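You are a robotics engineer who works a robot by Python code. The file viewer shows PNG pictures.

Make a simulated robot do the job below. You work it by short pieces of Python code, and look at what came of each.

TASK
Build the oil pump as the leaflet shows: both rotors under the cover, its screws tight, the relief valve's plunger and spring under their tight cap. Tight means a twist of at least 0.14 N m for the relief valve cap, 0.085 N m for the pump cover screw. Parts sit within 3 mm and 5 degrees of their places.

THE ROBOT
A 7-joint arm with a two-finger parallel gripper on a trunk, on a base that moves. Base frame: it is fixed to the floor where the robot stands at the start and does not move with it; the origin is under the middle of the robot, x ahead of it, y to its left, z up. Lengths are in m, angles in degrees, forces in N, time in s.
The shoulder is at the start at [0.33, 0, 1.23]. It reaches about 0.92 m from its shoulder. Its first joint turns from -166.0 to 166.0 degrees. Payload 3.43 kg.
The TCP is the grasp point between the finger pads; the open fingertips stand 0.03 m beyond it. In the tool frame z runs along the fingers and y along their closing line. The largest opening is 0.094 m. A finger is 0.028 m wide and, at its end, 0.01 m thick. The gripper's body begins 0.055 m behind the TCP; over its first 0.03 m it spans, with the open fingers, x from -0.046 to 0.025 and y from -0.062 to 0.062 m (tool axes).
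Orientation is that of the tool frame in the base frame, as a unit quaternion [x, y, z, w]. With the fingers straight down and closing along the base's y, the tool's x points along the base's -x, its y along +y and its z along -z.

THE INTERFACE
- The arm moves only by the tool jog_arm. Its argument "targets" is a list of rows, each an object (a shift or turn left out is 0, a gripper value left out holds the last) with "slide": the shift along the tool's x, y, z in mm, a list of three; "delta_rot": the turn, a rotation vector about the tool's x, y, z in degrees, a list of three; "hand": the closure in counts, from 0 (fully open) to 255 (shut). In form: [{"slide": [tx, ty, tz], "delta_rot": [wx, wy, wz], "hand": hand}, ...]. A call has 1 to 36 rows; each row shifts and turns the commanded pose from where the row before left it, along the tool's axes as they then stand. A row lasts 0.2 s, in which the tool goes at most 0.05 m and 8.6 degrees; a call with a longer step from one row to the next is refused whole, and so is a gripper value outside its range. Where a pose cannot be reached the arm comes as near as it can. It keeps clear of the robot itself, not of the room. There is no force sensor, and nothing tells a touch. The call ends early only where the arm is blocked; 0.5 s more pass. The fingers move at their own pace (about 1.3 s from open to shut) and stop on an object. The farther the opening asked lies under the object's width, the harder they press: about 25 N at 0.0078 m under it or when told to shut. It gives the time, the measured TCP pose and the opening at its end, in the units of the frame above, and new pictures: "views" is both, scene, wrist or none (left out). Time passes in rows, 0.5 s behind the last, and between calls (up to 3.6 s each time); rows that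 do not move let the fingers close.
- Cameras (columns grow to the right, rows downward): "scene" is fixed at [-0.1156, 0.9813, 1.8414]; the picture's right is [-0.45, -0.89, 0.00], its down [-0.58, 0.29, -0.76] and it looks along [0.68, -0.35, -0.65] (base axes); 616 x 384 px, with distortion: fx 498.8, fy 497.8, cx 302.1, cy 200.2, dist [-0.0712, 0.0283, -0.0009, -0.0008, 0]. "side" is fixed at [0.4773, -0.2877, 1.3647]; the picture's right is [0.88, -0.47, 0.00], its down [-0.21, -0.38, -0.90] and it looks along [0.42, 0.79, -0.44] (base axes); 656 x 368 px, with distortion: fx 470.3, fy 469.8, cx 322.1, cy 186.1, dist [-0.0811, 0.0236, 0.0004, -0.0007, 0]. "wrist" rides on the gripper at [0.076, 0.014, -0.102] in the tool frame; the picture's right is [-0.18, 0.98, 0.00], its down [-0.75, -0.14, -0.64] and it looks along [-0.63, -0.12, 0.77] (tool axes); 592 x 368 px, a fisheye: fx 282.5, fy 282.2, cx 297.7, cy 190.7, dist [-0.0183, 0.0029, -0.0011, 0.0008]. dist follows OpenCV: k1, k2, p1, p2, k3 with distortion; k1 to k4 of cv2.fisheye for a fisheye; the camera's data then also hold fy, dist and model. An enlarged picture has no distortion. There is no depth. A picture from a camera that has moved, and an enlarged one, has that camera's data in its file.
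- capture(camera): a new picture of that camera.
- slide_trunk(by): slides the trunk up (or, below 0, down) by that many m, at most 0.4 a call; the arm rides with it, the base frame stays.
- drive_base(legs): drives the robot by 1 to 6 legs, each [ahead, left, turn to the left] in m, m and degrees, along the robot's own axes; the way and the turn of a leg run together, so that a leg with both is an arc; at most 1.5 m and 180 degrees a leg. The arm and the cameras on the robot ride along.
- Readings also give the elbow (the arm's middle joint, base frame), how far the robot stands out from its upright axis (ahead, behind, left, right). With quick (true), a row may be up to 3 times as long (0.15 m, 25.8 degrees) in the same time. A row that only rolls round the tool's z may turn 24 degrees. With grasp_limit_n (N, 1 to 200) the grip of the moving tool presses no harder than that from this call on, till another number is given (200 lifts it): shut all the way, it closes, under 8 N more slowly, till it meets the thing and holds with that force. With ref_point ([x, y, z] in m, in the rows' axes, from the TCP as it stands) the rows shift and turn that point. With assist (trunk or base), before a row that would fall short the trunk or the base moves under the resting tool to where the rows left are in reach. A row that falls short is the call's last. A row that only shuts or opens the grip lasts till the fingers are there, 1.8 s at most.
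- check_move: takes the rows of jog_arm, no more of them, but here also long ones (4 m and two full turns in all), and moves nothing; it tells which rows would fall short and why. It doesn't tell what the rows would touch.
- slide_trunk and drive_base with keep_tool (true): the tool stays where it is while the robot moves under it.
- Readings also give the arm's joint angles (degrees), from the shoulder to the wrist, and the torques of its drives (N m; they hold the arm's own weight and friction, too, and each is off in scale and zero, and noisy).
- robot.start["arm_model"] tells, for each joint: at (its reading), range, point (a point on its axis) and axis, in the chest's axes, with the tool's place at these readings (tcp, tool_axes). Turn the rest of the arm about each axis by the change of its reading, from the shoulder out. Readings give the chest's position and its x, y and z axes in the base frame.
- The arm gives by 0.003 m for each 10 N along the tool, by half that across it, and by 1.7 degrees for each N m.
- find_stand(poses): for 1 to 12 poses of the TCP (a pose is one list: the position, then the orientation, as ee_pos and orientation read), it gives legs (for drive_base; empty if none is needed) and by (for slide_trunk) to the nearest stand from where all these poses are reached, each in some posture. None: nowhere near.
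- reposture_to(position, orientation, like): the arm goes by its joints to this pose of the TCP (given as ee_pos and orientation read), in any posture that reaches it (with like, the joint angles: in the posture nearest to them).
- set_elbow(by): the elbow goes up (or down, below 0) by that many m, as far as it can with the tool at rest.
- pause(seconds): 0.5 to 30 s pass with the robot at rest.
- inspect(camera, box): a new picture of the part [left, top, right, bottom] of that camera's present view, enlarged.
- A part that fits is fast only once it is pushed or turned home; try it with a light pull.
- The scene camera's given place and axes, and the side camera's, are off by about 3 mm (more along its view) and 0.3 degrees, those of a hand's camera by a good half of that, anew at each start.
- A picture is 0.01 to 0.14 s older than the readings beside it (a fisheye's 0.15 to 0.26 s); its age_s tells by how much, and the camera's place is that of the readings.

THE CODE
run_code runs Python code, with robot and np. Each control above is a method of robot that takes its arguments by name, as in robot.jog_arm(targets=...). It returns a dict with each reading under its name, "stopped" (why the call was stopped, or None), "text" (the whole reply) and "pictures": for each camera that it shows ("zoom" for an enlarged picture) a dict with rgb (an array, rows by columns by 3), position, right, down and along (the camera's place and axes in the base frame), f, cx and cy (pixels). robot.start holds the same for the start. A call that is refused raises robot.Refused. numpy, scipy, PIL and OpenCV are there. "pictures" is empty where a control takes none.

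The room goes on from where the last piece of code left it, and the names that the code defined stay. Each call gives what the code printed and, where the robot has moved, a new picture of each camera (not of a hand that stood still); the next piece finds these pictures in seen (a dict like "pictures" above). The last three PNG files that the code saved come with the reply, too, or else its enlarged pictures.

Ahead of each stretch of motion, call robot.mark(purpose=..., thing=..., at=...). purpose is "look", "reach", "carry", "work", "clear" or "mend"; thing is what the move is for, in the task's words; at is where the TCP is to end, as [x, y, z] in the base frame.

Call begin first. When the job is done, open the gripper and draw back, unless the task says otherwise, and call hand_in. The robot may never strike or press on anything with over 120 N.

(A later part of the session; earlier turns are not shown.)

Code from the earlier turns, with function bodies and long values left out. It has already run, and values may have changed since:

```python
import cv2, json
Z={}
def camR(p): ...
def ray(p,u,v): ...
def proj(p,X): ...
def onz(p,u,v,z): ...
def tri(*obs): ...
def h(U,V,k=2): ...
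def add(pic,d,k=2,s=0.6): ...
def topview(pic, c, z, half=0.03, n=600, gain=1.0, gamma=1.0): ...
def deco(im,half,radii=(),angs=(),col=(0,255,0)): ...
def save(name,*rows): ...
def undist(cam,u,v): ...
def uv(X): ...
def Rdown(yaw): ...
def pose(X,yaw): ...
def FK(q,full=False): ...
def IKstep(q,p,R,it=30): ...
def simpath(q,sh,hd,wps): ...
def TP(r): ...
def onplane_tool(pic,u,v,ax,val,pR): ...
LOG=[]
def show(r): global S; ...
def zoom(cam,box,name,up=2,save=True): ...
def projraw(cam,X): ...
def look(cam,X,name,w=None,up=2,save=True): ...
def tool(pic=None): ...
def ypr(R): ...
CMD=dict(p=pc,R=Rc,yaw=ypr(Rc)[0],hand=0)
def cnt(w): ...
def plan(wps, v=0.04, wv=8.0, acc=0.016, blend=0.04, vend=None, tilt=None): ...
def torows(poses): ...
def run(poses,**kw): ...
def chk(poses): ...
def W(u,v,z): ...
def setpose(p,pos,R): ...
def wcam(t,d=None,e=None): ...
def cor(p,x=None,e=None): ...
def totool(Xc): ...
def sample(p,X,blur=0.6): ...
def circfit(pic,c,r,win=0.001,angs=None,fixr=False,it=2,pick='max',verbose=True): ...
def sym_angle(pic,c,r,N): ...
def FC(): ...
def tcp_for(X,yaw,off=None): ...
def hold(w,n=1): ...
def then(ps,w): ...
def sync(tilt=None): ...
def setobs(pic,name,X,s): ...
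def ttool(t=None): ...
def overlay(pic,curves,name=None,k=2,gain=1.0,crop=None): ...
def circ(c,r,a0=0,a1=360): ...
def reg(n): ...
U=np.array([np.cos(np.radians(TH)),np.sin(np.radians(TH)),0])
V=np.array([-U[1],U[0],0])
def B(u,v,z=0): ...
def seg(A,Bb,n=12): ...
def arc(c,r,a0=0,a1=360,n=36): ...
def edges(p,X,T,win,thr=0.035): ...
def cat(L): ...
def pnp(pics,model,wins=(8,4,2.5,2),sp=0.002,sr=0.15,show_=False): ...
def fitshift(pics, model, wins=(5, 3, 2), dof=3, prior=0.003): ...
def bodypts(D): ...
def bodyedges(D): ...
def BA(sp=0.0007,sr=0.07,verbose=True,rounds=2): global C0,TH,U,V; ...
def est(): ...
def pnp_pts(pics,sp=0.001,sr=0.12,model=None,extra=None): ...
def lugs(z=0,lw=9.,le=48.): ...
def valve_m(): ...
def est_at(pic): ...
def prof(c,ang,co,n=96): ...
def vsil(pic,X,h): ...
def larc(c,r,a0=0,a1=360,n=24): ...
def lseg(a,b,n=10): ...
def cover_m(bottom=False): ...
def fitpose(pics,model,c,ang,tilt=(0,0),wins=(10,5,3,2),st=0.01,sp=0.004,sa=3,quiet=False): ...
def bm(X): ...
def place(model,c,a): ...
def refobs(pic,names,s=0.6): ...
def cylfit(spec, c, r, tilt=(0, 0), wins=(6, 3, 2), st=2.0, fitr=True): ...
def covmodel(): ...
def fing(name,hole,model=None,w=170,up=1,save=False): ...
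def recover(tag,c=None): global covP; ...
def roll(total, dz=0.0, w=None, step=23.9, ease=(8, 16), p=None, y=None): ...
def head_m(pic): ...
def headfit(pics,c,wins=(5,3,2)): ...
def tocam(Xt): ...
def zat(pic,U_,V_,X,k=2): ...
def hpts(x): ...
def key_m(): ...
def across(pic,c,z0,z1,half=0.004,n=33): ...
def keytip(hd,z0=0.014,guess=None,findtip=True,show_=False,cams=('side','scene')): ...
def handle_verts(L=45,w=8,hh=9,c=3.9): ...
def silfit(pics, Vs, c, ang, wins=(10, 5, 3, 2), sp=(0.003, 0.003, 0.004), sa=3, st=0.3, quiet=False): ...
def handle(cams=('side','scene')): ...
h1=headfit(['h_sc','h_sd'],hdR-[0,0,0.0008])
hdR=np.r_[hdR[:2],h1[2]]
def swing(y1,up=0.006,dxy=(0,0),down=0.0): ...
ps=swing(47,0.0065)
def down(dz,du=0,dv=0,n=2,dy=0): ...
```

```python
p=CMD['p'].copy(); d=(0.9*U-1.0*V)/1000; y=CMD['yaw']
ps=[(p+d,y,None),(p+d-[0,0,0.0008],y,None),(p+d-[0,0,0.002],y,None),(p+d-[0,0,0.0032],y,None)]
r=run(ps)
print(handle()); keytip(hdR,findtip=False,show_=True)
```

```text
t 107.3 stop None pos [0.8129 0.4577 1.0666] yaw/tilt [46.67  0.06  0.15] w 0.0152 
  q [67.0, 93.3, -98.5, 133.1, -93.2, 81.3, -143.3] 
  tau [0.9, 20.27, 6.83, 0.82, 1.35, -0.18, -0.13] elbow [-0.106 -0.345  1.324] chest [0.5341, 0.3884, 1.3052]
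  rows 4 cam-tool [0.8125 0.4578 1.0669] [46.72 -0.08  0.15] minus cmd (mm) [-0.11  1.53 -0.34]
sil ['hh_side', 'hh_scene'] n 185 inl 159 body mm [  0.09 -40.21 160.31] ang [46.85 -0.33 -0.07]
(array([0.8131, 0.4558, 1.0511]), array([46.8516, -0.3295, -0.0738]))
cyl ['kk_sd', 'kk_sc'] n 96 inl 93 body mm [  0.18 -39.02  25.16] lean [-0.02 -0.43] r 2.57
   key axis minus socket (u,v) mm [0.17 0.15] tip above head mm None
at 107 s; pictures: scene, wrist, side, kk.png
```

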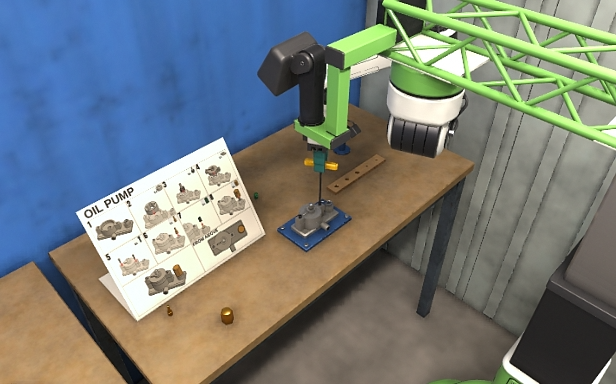

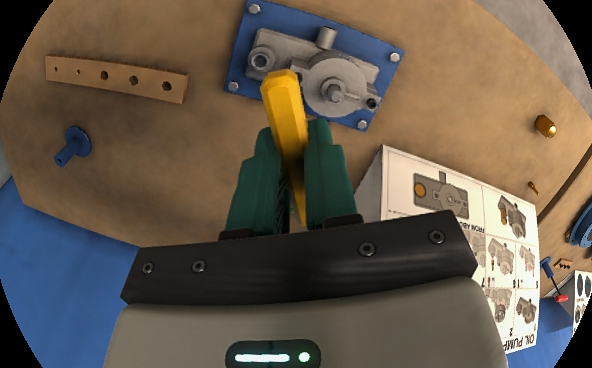

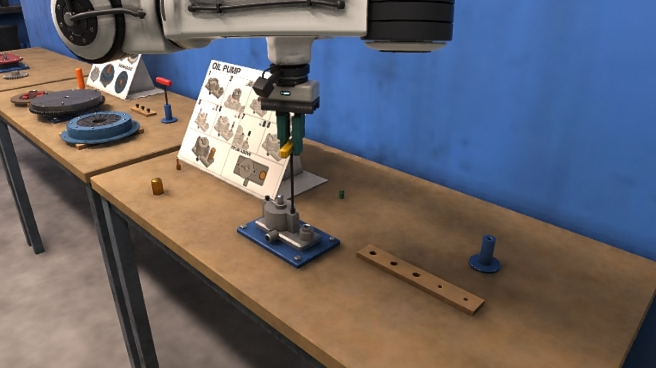

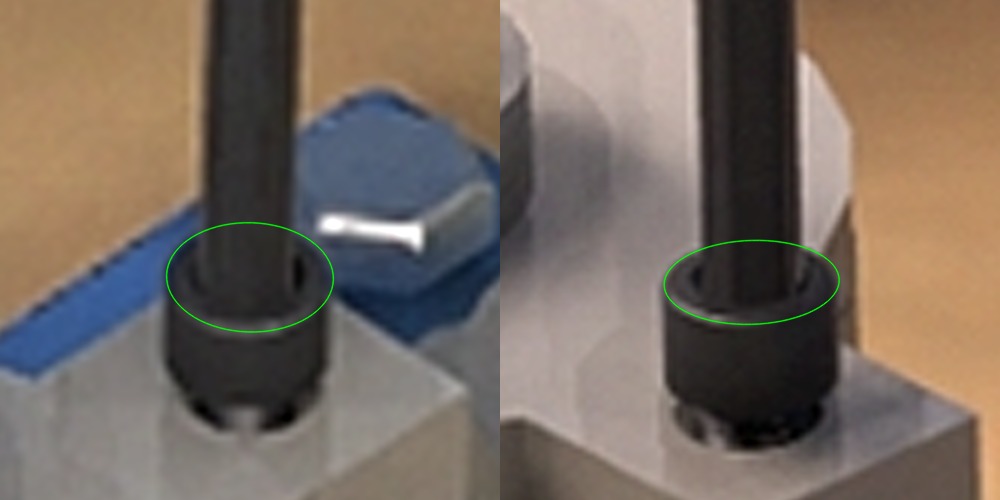

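```python
PIN=CMD['p'].copy(); print(PIN)
r=run(roll(309,dz=0.0009))
def headnow(hd,dz=0.0008):
    look('scene',hd,'h_sc',save=False); look('side',hd,'h_sd',save=False)
    h1=headfit(['h_sc','h_sd'],hd-[0,0,dz])
    save('kk',[overlay(n,[circ(h1,0.0048)],k=k,gain=1.8,crop=(hd+[0,0,0.0],250)) for n,k in(('h_sc',8),('h_sd',6))])
    return h1
print(handle()); h1=headnow(hdR)
```

```text
[0.8126 0.4563 1.0672]
t 110.7 stop None pos [0.813  0.4567 1.0659] yaw/tilt [97.86 -0.35  0.3 ] w 0.0152 
  q [68.8, 78.3, -91.1, 133.1, -99.1, 97.0, 163.2] 
  tau [1.29, 20.18, 6.71, 1.05, 0.86, -0.13, -0.14] elbow [-0.121 -0.346  1.235] chest [0.5353, 0.3885, 1.3116]
  rows 15 cam-tool [0.813  0.4561 1.0661] [97.97 -0.32  0.08] minus cmd (mm) [ 0.39 -0.15 -0.21]
sil ['hh_side', 'hh_scene'] n 160 inl 143 body mm [  0.18 -40.72 159.49] ang [-262.46   -0.15    0.2 ]
(array([0.8133, 0.4553, 1.0503]), array([-262.458 ,   -0.1526,    0.2009]))
head ['h_sc', 'h_sd'] inl 57 / 86 body mm [ -0.07 -38.97  24.17]
at 111 s; pictures: scene, wrist, side, kk.png
```

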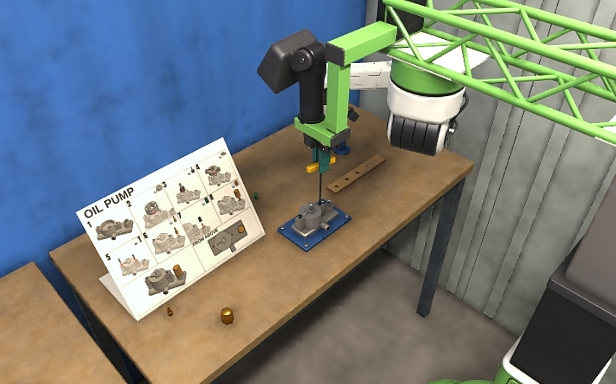

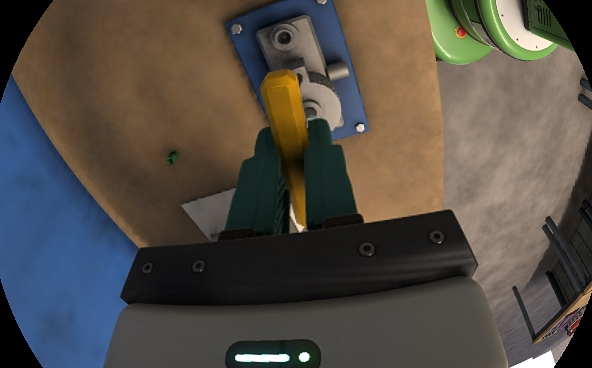

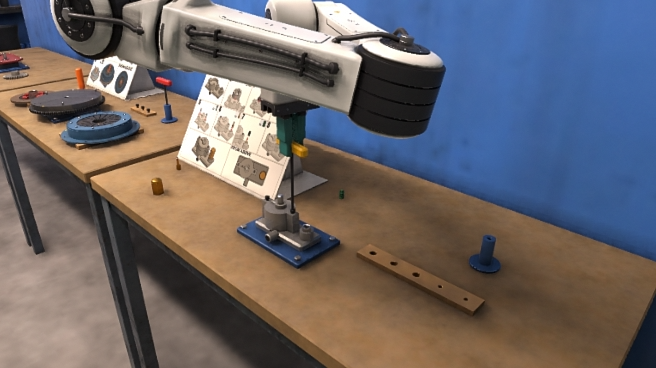

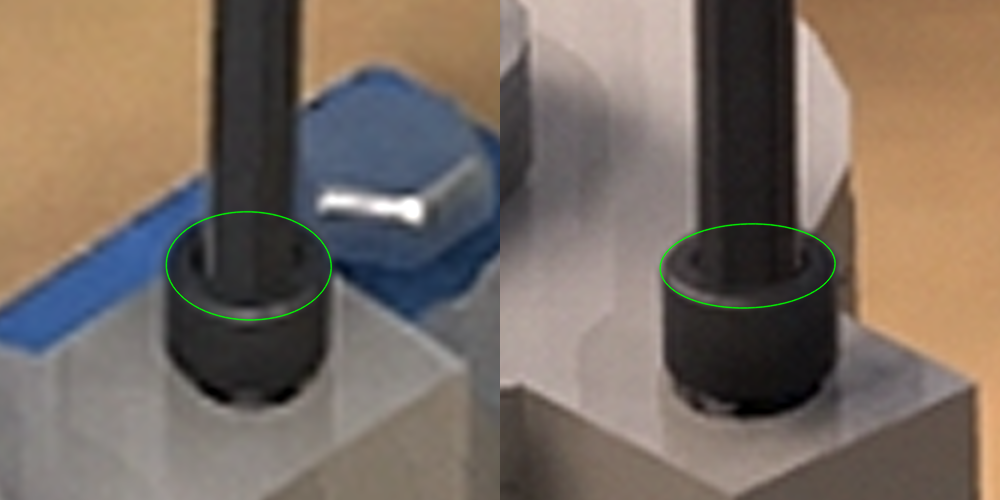

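```python
hdR=np.r_[hdR[:2],B(0,0,24.3)[2]]
def swing2(y1,up=0.0065,dn=0.0021,dxy=(0,0)):
    ps=swing(y1,up,dxy); X,y,w=ps[-1]
    return ps+[(X-[0,0,dn/2],y,None),(X-[0,0,dn],y,None)]
ps=swing2(47)
robot.mark(purpose='work',thing='pump cover screw',at=[float(a) for a in ps[-1][0]])
r=run(ps)
print(handle()); keytip(hdR,findtip=False,show_=True)
```

```text
t 115.0 stop None pos [0.8129 0.4567 1.069 ] yaw/tilt [46.77 -0.05  0.11] w 0.0152 
  q [67.1, 92.9, -98.4, 133.0, -93.6, 81.8, -143.4] 
  tau [0.52, 19.99, 6.89, 0.88, 1.33, -0.22, -0.01] elbow [-0.112 -0.347  1.326] chest [0.5349, 0.3906, 1.3105]
  rows 20 cam-tool [0.8135 0.4567 1.0696] [46.7   0.04  0.12] minus cmd (mm) [ 0.89  0.41 -1.1 ]
sil ['hh_side', 'hh_scene'] n 183 inl 159 body mm [  0.54 -40.96 162.67] ang [46.8  -0.48 -0.08]
(array([0.8138, 0.4552, 1.0534]), array([46.8036, -0.4796, -0.0801]))
cyl ['kk_sd', 'kk_sc'] n 96 inl 93 body mm [  1.02 -39.58  24.3 ] lean [-0.17 -0.52] r 2.57
   key axis minus socket (u,v) mm [ 1.01 -0.41] tip above head mm None
at 115 s; pictures: scene, wrist, side, kk.png
```

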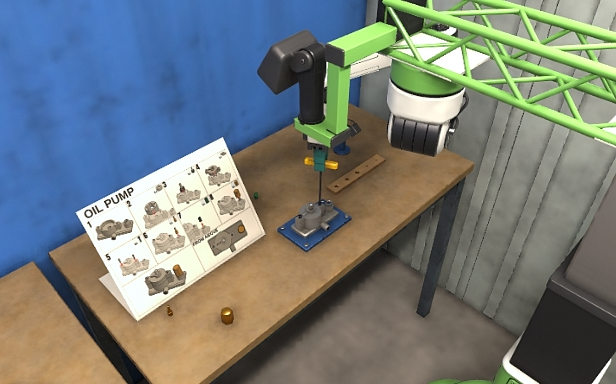

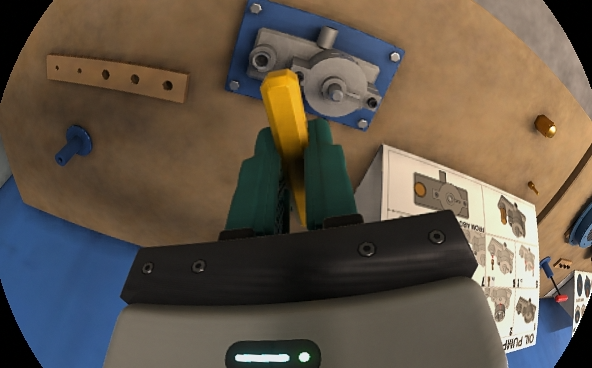

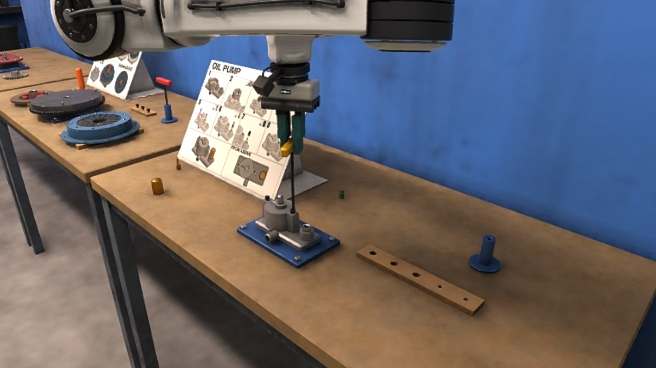

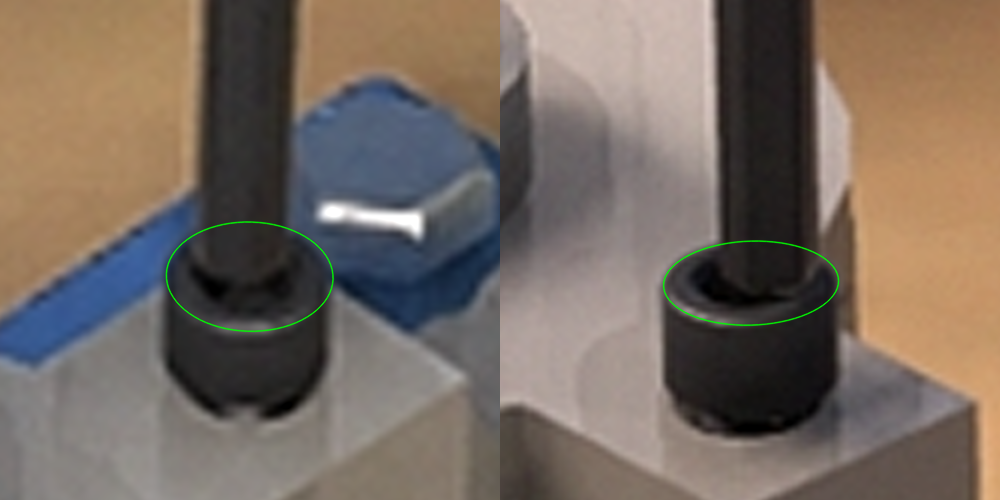

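```python
def insert(du,dv,dz,dy=0):
    p=CMD['p'].copy(); d=(du*U+dv*V)/1000; y=CMD['yaw']+dy
    return [(p+d-[0,0,k*dz/1000],y,None) for k in (0,0.25,0.62,1)]
r=run(insert(-0.85,0.3,3.5))
print(handle()); keytip(hdR,findtip=False,show_=True)
```

```text
t 116.2 stop None pos [0.8124 0.458  1.0662] yaw/tilt [46.77  0.01  0.26] w 0.0152 
  q [66.9, 92.6, -98.9, 133.0, -94.0, 81.7, -143.2] 
  tau [0.6, 20.2, 7.01, 1.42, 1.1, -0.39, -0.08] elbow [-0.107 -0.35   1.324] chest [0.5349, 0.3905, 1.3105]
  rows 4 cam-tool [0.8128 0.4563 1.0675] [46.64  0.02  0.19] minus cmd (mm) [1.08 0.02 0.31]
sil ['hh_side', 'hh_scene'] n 183 inl 161 body mm [ -0.06 -40.28 159.6 ] ang [46.8  -0.38 -0.06]
(array([0.813 , 0.4557, 1.0504]), array([46.7951, -0.3782, -0.0643]))
cyl ['kk_sd', 'kk_sc'] n 96 inl 93 body mm [  0.14 -38.97  24.3 ] lean [-0.07 -0.51] r 2.57
   key axis minus socket (u,v) mm [0.13 0.2 ] tip above head mm None
at 116 s; pictures: scene, wrist, side, kk.png
```

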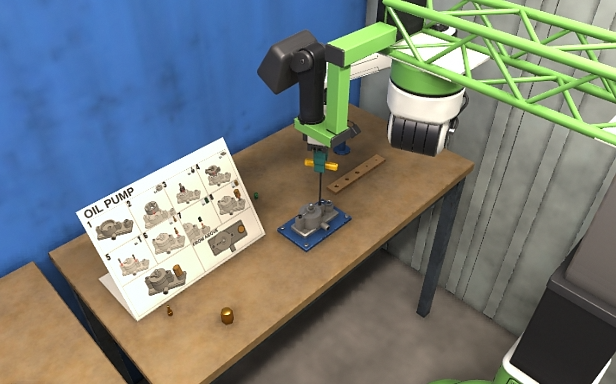

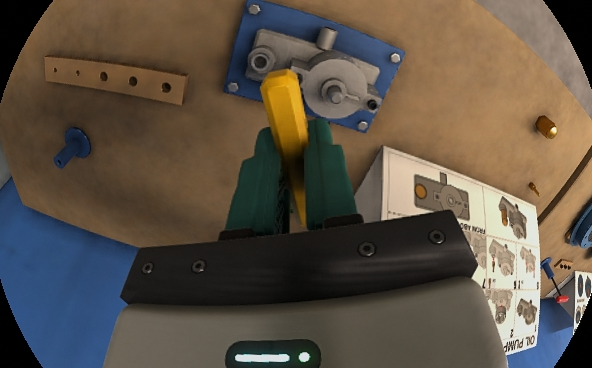

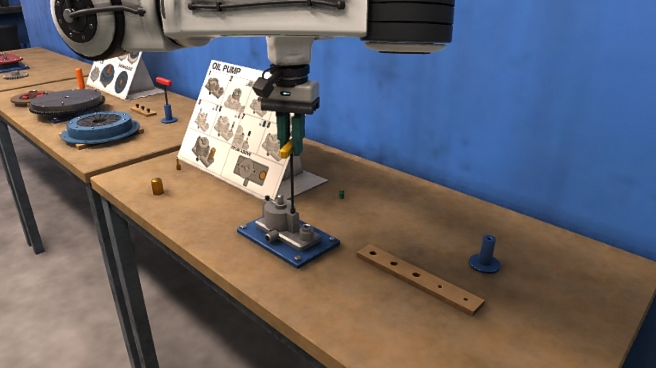

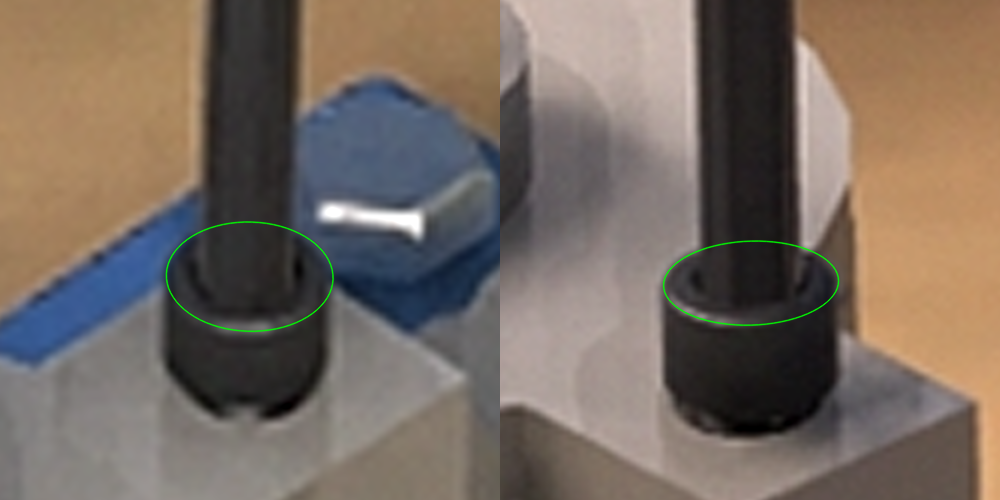

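```python
r=run(roll(309,dz=0.0012))
print(handle()); h1=headnow(hdR)
```

```text
t 119.7 stop None pos [0.8116 0.4565 1.0656] yaw/tilt [98.03 -0.26  0.23] w 0.0152 
  q [68.8, 78.6, -91.1, 133.2, -98.8, 96.8, 163.3] 
  tau [0.5, 21.32, 6.56, 1.33, 0.92, -0.05, -0.1] elbow [-0.125 -0.346  1.236] chest [0.5347, 0.3891, 1.3111]
  rows 15 cam-tool [0.8118 0.4563 1.0659] [98.01 -0.25  0.19] minus cmd (mm) [ 0.06 -0.02 -0.13]
sil ['hh_side', 'hh_scene'] n 161 inl 143 body mm [ -0.28 -40.52 158.75] ang [-262.5    -0.01    0.2 ]
(array([0.8129, 0.4554, 1.0495]), array([-262.5047,   -0.0115,    0.2045]))
head ['h_sc', 'h_sd'] inl 63 / 85 body mm [ -0.03 -39.09  23.44]
at 120 s; pictures: scene, wrist, side, kk.png
```

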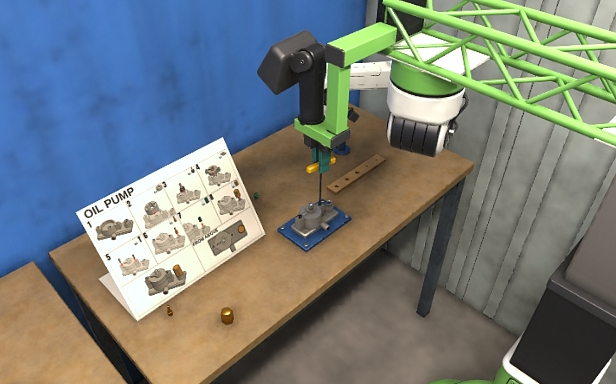

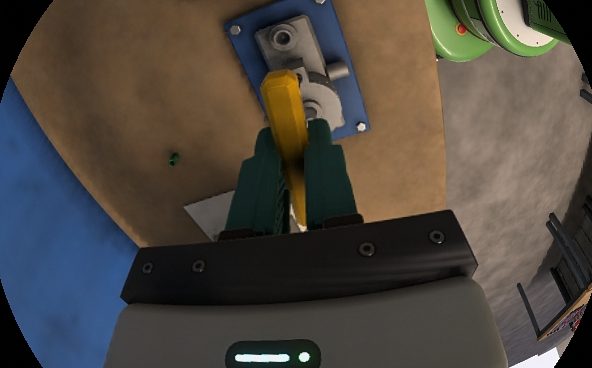

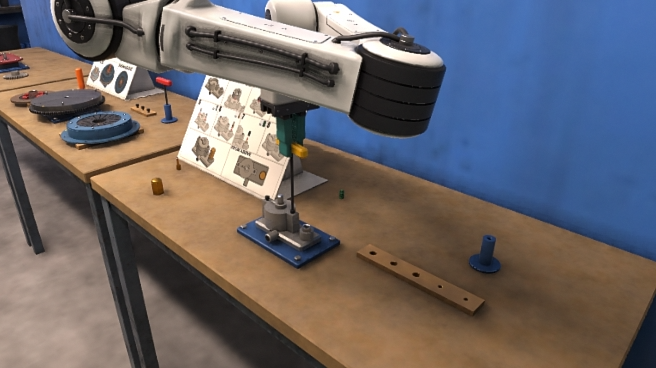

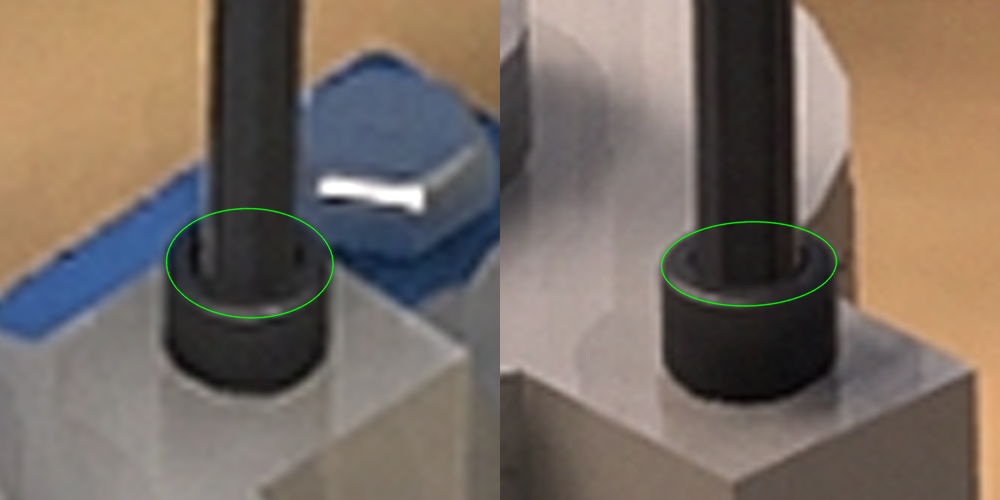

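```python
hdR=np.r_[hdR[:2],h1[2]]
ps=swing2(47,dn=0.0019)
robot.mark(purpose='work',thing='pump cover screw',at=[float(a) for a in ps[-1][0]])
r=run(ps)
print(handle()); keytip(hdR,findtip=False,show_=True)
```

```text
t 124.1 stop None pos [0.8134 0.4562 1.0705] yaw/tilt [46.67 -0.03  0.36] w 0.0152 
  q [67.2, 93.8, -98.1, 133.2, -92.6, 81.3, -143.5] 
  tau [0.67, 19.97, 6.5, 0.99, 1.29, -0.22, -0.05] elbow [-0.112 -0.346  1.324] chest [0.5348, 0.3888, 1.3066]
  rows 20 cam-tool [0.8138 0.4573 1.0703] [46.73 -0.03  0.2 ] minus cmd (mm) [ 2.04  1.   -0.33]
sil ['hh_side', 'hh_scene'] n 183 inl 160 body mm [ -0.05 -40.64 163.06] ang [46.89 -0.46 -0.07]
(array([0.8131, 0.4553, 1.0538]), array([46.8889, -0.4619, -0.0749]))
cyl ['kk_sd', 'kk_sc'] n 96 inl 93 body mm [  0.43 -39.14  23.44] lean [-0.21 -0.56] r 2.58
   key axis minus socket (u,v) mm [0.42 0.03] tip above head mm None
at 124 s; pictures: scene, wrist, side, kk.png
```

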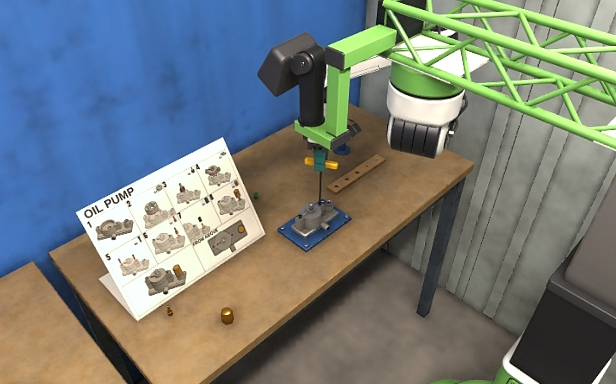

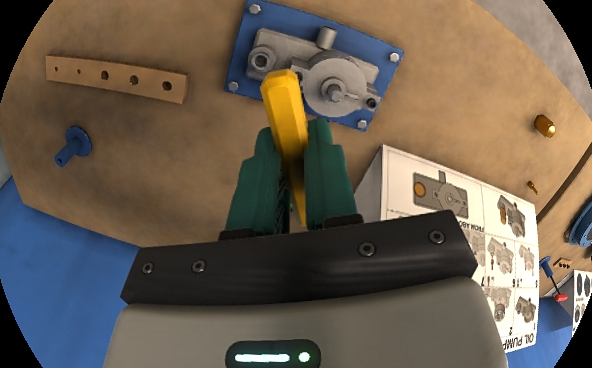

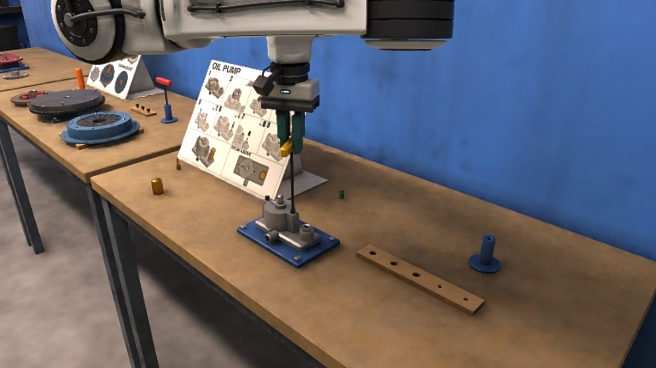

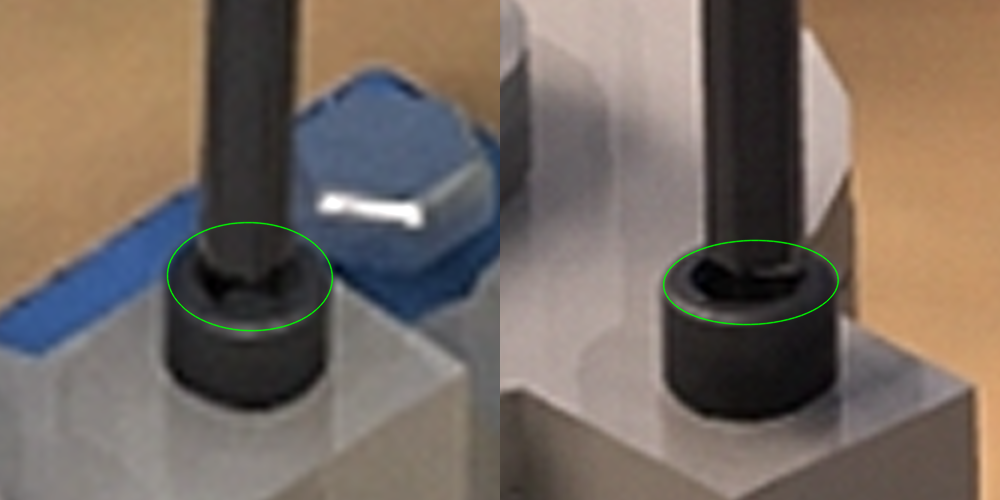

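```python
r=run(insert(-0.3,-0.1,5.1))
print(handle()); keytip(hdR,findtip=False,show_=True)
HB=[232,60,330,158]
def hend(name):
    p=robot.inspect(camera='wrist',box=HB)['pictures']['zoom']; im=p['rgb'].astype(float)
    m=(im[...,0]-im[...,2]>0.75*im[...,0])&(im[...,0]>60)&(im[...,1]>0.5*im[...,0])
    n,lab,st,cen=cv2.connectedComponentsWithStats(m.astype(np.uint8)); k=1+np.argmax(st[1:,4]); m=lab==k
    ys=np.where(m.any(1))[0]; y0=ys[0]; out=[]
    for a,b in((60,100),(100,160),(160,220)):
        xs=[(np.where(m[y])[0][0],np.where(m[y])[0][-1]) for y in range(y0+a,y0+b)]; out.append(np.mean(xs,0))
    Z[name]=p; print('  handle in wrist zoom: top',y0,'edges',np.round(out,1).tolist()); return p['rgb'],m
im,m=hend('he0'); save('he',[im,np.dstack([m*255]*3).astype(np.uint8)])
```

```text
t 125.1 stop None pos [0.8134 0.4567 1.0653] yaw/tilt [46.67  0.07  0.41] w 0.0152 
  q [67.1, 93.4, -98.7, 133.1, -93.2, 81.1, -143.5] 
  tau [0.63, 19.74, 6.75, 0.8, 1.14, -0.21, -0.05] elbow [-0.11  -0.348  1.323] chest [0.5348, 0.3888, 1.3067]
  rows 4 cam-tool [0.8127 0.457  1.0663] [46.7  -0.    0.34] minus cmd (mm) [1.22 0.89 0.81]
sil ['hh_side', 'hh_scene'] n 186 inl 157 body mm [ -0.2  -40.64 158.43] ang [46.81 -0.48 -0.06]
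(array([0.813 , 0.4553, 1.0492]), array([46.814 , -0.4832, -0.0552]))
cyl ['kk_sd', 'kk_sc'] n 96 inl 93 body mm [  0.06 -39.08  23.44] lean [-0.11 -0.6 ] r 2.58
   key axis minus socket (u,v) mm [0.06 0.09] tip above head mm None
  handle in wrist zoom: top 75 edges [[206.8, 393.0], [191.1, 401.6], [205.2, 414.3]]
at 125 s; pictures: scene, wrist, side, kk.png, he.png
```

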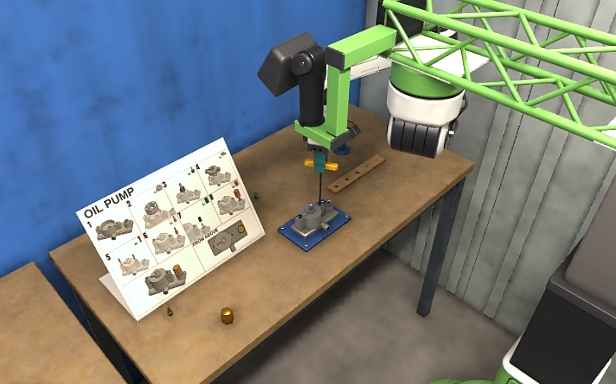

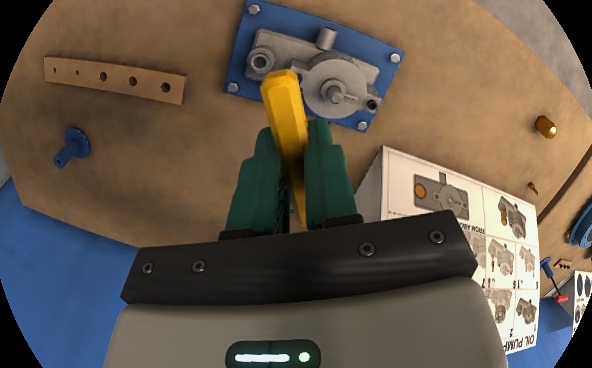

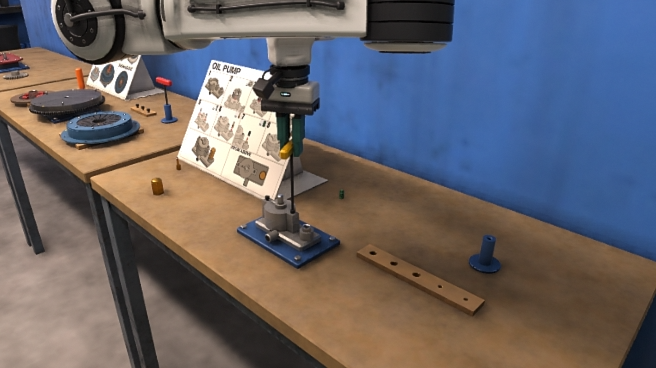

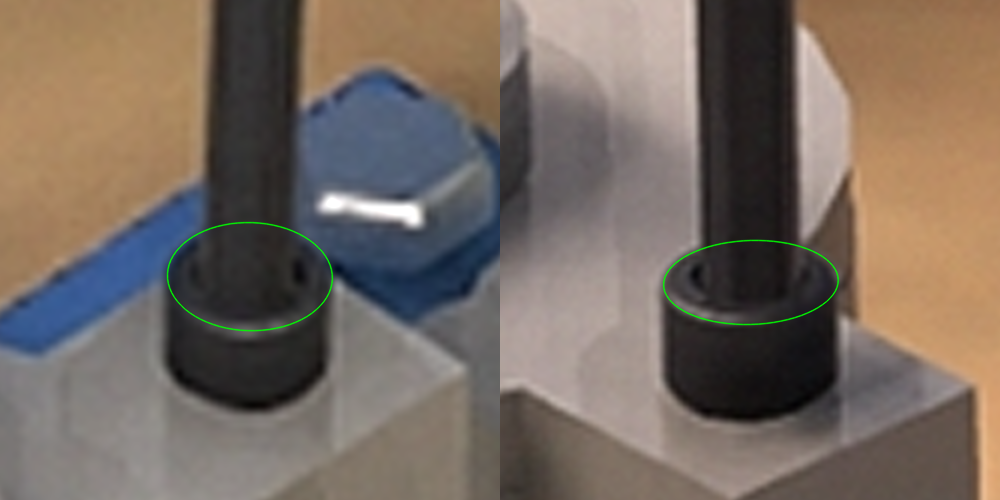

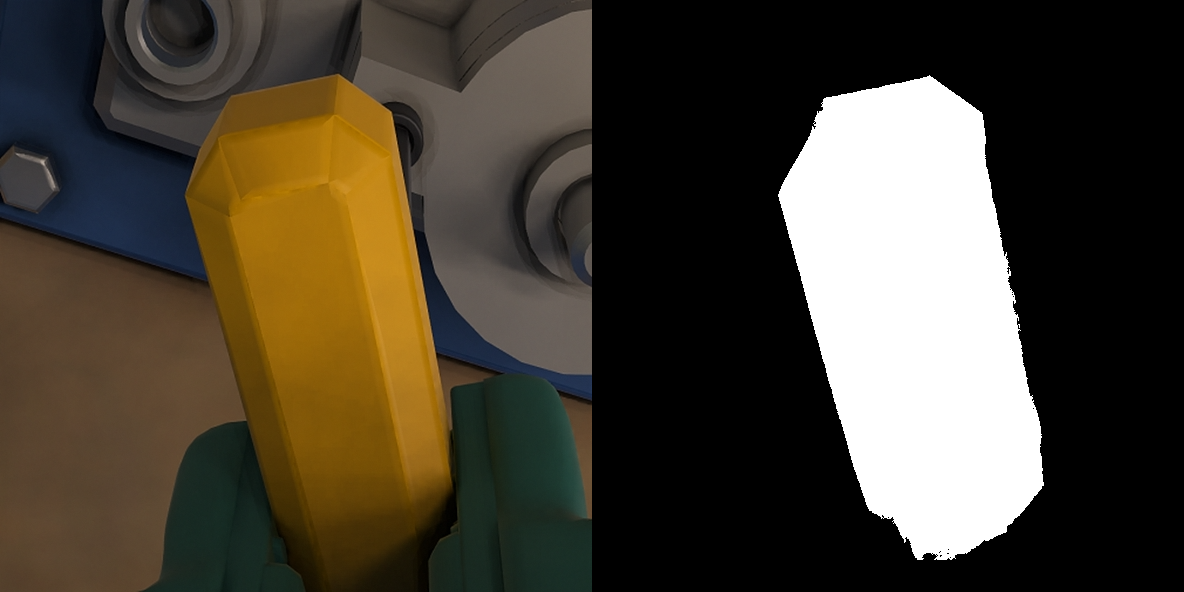

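```python
r=run(roll(115,dz=0.0005),grasp_limit_n=7)
im,m=hend('he1'); print(handle()); h1=headnow(hdR,0.0003)
```

```text
t 127.0 stop None pos [0.812  0.4554 1.0654] yaw/tilt [-68.49   0.32   0.06] w 0.0156 
  q [68.0, 87.7, -96.2, 133.3, -95.8, 86.7, -28.7] 
  tau [0.65, 20.17, 6.29, 1.28, 1.07, 0.07, 0.0] elbow [-0.114 -0.349  1.292] chest [0.5347, 0.3894, 1.3094]
  rows 7 cam-tool [0.8133 0.4554 1.0656] [-68.49   0.23   0.07] minus cmd (mm) [ 1.85 -0.76  0.57]
  handle in wrist zoom: top 76 edges [[199.2, 389.8], [189.4, 398.6], [203.9, 409.8]]
sil ['hh_side', 'hh_scene'] n 175 inl 161 body mm [ -0.47 -39.46 158.13] ang [-68.39  -0.28   0.07]
(array([0.8123, 0.4563, 1.0489]), array([-68.3925,  -0.2779,   0.07  ]))
head ['h_sc', 'h_sd'] inl 75 / 86 body mm [  0.05 -39.08  23.2 ]
at 127 s; pictures: scene, wrist, side, kk.png
```

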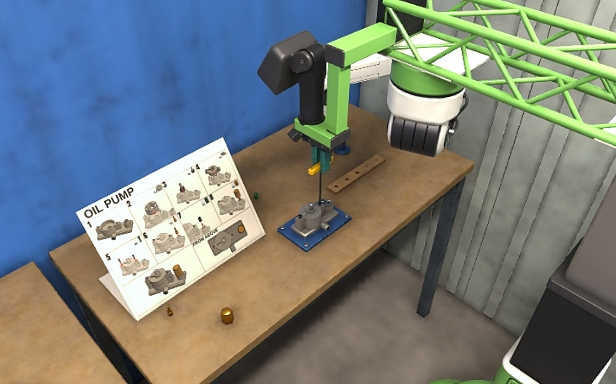

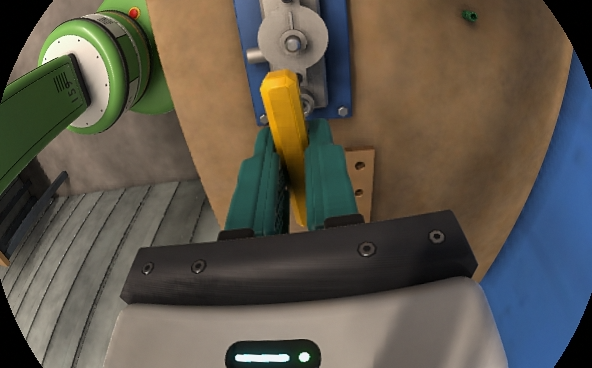

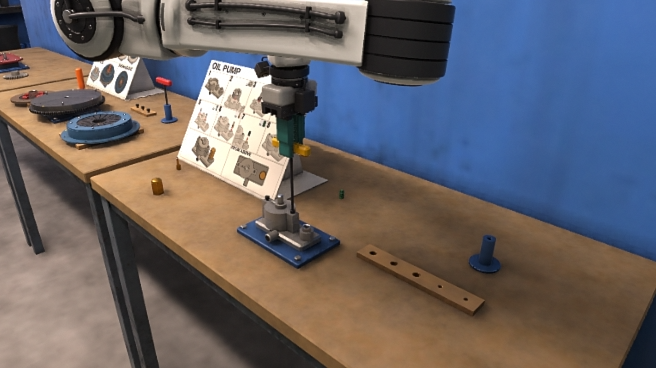

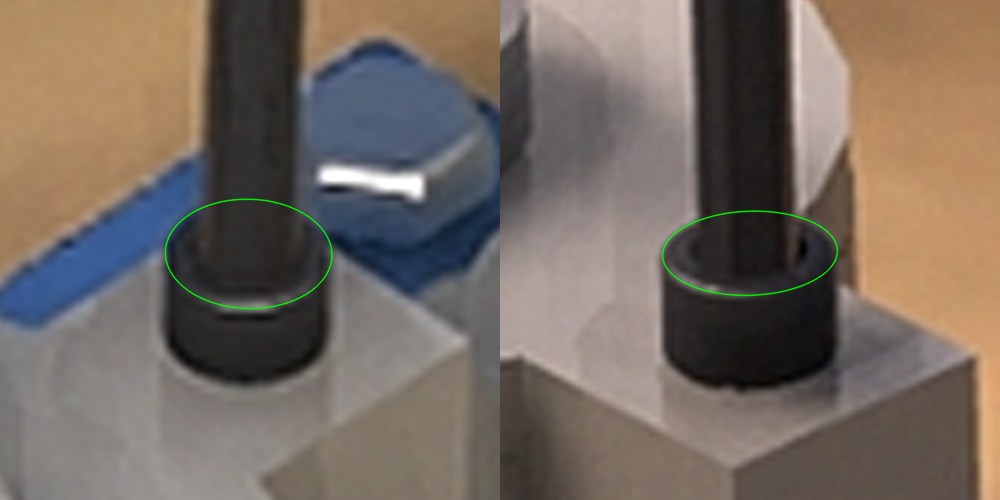

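```python
def creep(step=20,nmax=4,dz=0.00005):
    for i in range(nmax):
        p=CMD['p']; y=CMD['yaw']
        r=run([(p-[0,0,dz/2],y-step/2,None),(p-[0,0,dz],y-step,None)])
        im,m=hend('he2'); ys=np.where(m.any(1))[0]; xl=np.mean([np.where(m[yy])[0][0] for yy in range(ys[0]+160,ys[0]+220)])
        if abs(xl-204)>9 or r['grip_width']>0.0161 or r['stopped']: break
    return r
r=creep(20,4)
print(CMD['yaw']); print(handle()); h1=headnow(hdR,0.0004)
```

```text
t 128.0 stop None pos [0.8134 0.457  1.0647] yaw/tilt [-88.06   0.08  -0.08] w 0.0156 
  q [67.9, 86.0, -95.9, 133.1, -96.8, 88.3, -9.2] 
  tau [0.82, 19.94, 6.8, 1.67, 1.26, -0.21, -0.04] elbow [-0.118 -0.35   1.284] chest [0.5345, 0.3894, 1.3127]
  rows 2 cam-tool [0.8135 0.4577 1.0656] [-88.09   0.01  -0.06] minus cmd (mm) [2.08 1.55 0.63]
  handle in wrist zoom: top 76 edges [[199.4, 387.7], [189.6, 393.5], [204.0, 404.6]]
t 128.9 stop None pos [0.812  0.4552 1.0652] yaw/tilt [-108.23    0.29   -0.21] w 0.0155 
  q [68.4, 85.1, -95.3, 133.2, -97.0, 89.2, 10.5] 
  tau [0.68, 19.88, 6.77, 2.01, 1.07, -0.28, -0.03] elbow [-0.116 -0.352  1.278] chest [0.5346, 0.3895, 1.3124]
  rows 2 cam-tool [0.8118 0.4545 1.0656] [-108.1     0.22   -0.28] minus cmd (mm) [ 0.38 -1.6   0.66]
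  handle in wrist zoom: top 77 edges [[201.5, 385.1], [189.7, 394.3], [203.7, 404.8]]
t 129.6 stop None pos [0.8118 0.4553 1.0652] yaw/tilt [-128.41    0.1     0.05] w 0.0156 
  q [68.4, 84.2, -94.8, 133.3, -97.5, 90.3, 30.8] 
  tau [1.41, 19.84, 6.75, 1.17, 1.29, -0.11, -0.19] elbow [-0.118 -0.352  1.272] chest [0.5346, 0.3894, 1.3124]
  rows 2 cam-tool [0.8122 0.4549 1.0651] [-128.34    0.14   -0.05] minus cmd (mm) [ 0.79 -1.21  0.27]
  handle in wrist zoom: top 76 edges [[205.0, 384.1], [189.9, 369.7], [203.9, 364.9]]
t 130.4 stop None pos [0.8119 0.4553 1.0651] yaw/tilt [-148.06    0.06   -0.22] w 0.0156 
  q [68.5, 82.8, -93.5, 133.3, -97.5, 92.2, 50.2] 
  tau [0.82, 19.65, 6.26, 1.85, 1.14, -0.21, -0.11] elbow [-0.116 -0.347  1.261] chest [0.5347, 0.3893, 1.3097]
  rows 2 cam-tool [0.8129 0.4562 1.0653] [-148.04   -0.01   -0.18] minus cmd (mm) [1.47 0.07 0.45]
  handle in wrist zoom: top 76 edges [[207.2, 383.2], [190.3, 356.2], [204.4, 362.6]]
-148.0
sil ['hh_side', 'hh_scene'] n 179 inl 163 body mm [  0.57 -40.17 158.  ] ang [-147.73    0.02    0.1 ]
(array([0.8136, 0.456 , 1.0488]), array([-147.7324,    0.0177,    0.0959]))
head ['h_sc', 'h_sd'] inl 75 / 88 body mm [  0.06 -39.07  23.03]
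at 130 s; pictures: scene, wrist, side, kk.png
```

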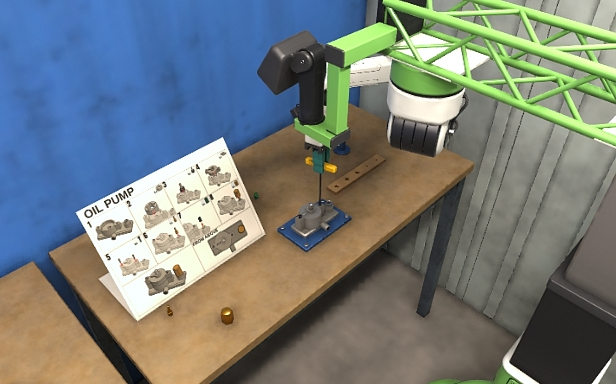

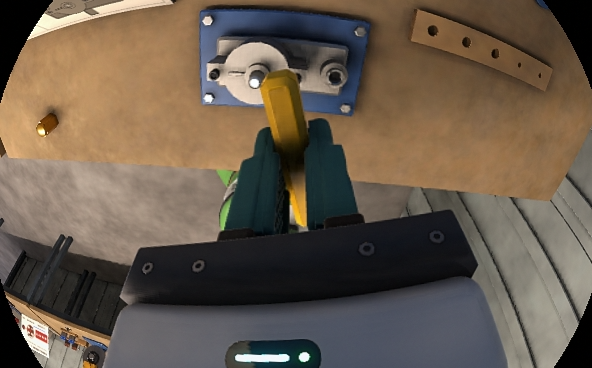

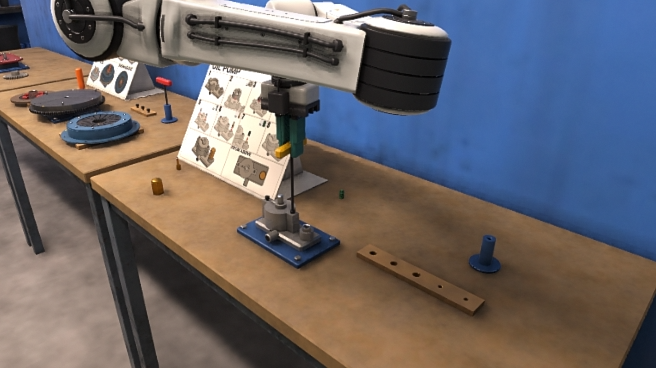

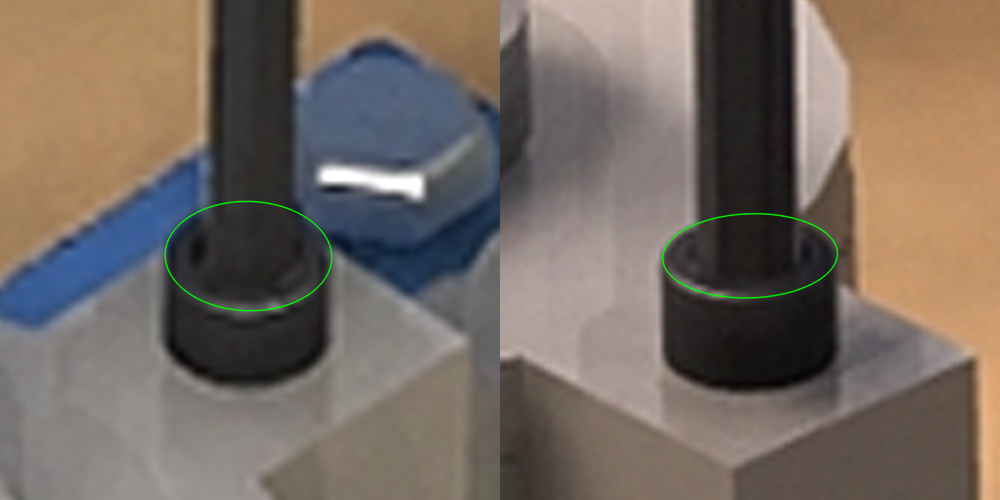

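```python
r=creep(18,4)
print(CMD['yaw']); print(handle()); h1=headnow(hdR,0.0004); save('he',[Z['he0']['rgb'],Z['he2']['rgb']])
```

```text
t 131.2 stop None pos [0.8119 0.4554 1.0651] yaw/tilt [-166.1    -0.09   -0.24] w 0.0156 
  q [68.5, 81.9, -93.0, 133.3, -97.8, 93.2, 68.1] 
  tau [0.99, 19.52, 6.86, 1.59, 1.19, -0.17, -0.05] elbow [-0.118 -0.347  1.256] chest [0.5347, 0.3893, 1.3098]
  rows 2 cam-tool [0.8127 0.4554 1.0657] [-166.09   -0.09   -0.23] minus cmd (mm) [ 1.26 -0.77  0.9 ]
  handle in wrist zoom: top 77 edges [[207.0, 386.7], [190.7, 399.6], [204.8, 410.9]]
t 132.0 stop None pos [0.8125 0.455  1.065 ] yaw/tilt [175.76  -0.12  -0.11] w 0.0156 
  q [68.7, 80.9, -92.4, 133.2, -98.2, 94.3, 85.9] 
  tau [0.22, 21.23, 6.91, 1.93, 1.04, -0.03, -0.02] elbow [-0.121 -0.345  1.248] chest [0.5347, 0.3893, 1.3098]
  rows 2 cam-tool [0.8128 0.456  1.0646] [175.83  -0.16  -0.21] minus cmd (mm) [ 1.31 -0.15 -0.16]
  handle in wrist zoom: top 78 edges [[205.9, 388.9], [191.2, 400.0], [206.5, 411.3]]
t 132.9 stop None pos [0.812  0.4554 1.065 ] yaw/tilt [157.85  -0.02  -0.11] w 0.0156 
  q [68.6, 79.6, -91.1, 133.4, -98.4, 96.2, 103.8] 
  tau [0.79, 19.46, 6.48, 1.4, 1.34, -0.13, -0.08] elbow [-0.121 -0.346  1.243] chest [0.5355, 0.3894, 1.3065]
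  rows 2 cam-tool [0.8114 0.4554 1.0654] [157.82  -0.07  -0.09] minus cmd (mm) [-0.1  -0.69  0.74]
  handle in wrist zoom: top 76 edges [[206.9, 388.1], [190.8, 399.4], [207.5, 410.8]]
t 133.7 stop None pos [0.8122 0.4555 1.0649] yaw/tilt [139.76  -0.15  -0.07] w 0.0156 
  q [68.7, 78.4, -90.5, 133.3, -98.8, 97.4, 121.6] 
  tau [0.79, 19.46, 5.9, 1.63, 0.99, -0.12, -0.1] elbow [-0.121 -0.348  1.235] chest [0.5354, 0.3894, 1.3066]
  rows 2 cam-tool [0.812  0.4561 1.0646] [139.89  -0.14  -0.14] minus cmd (mm) [ 0.5  -0.02  0.01]
  handle in wrist zoom: top 76 edges [[207.0, 387.6], [191.3, 399.8], [217.0, 411.1]]
-220.0
sil ['hh_side', 'hh_scene'] n 197 inl 172 body mm [  0.62 -40.92 157.57] ang [-220.15   -0.34    0.05]
(array([0.8138, 0.4553, 1.0483]), array([-220.1516,   -0.3444,    0.0457]))
head ['h_sc', 'h_sd'] inl 67 / 87 body mm [ -0.01 -39.11  22.89]
at 134 s; pictures: scene, wrist, side, kk.png, he.png
```

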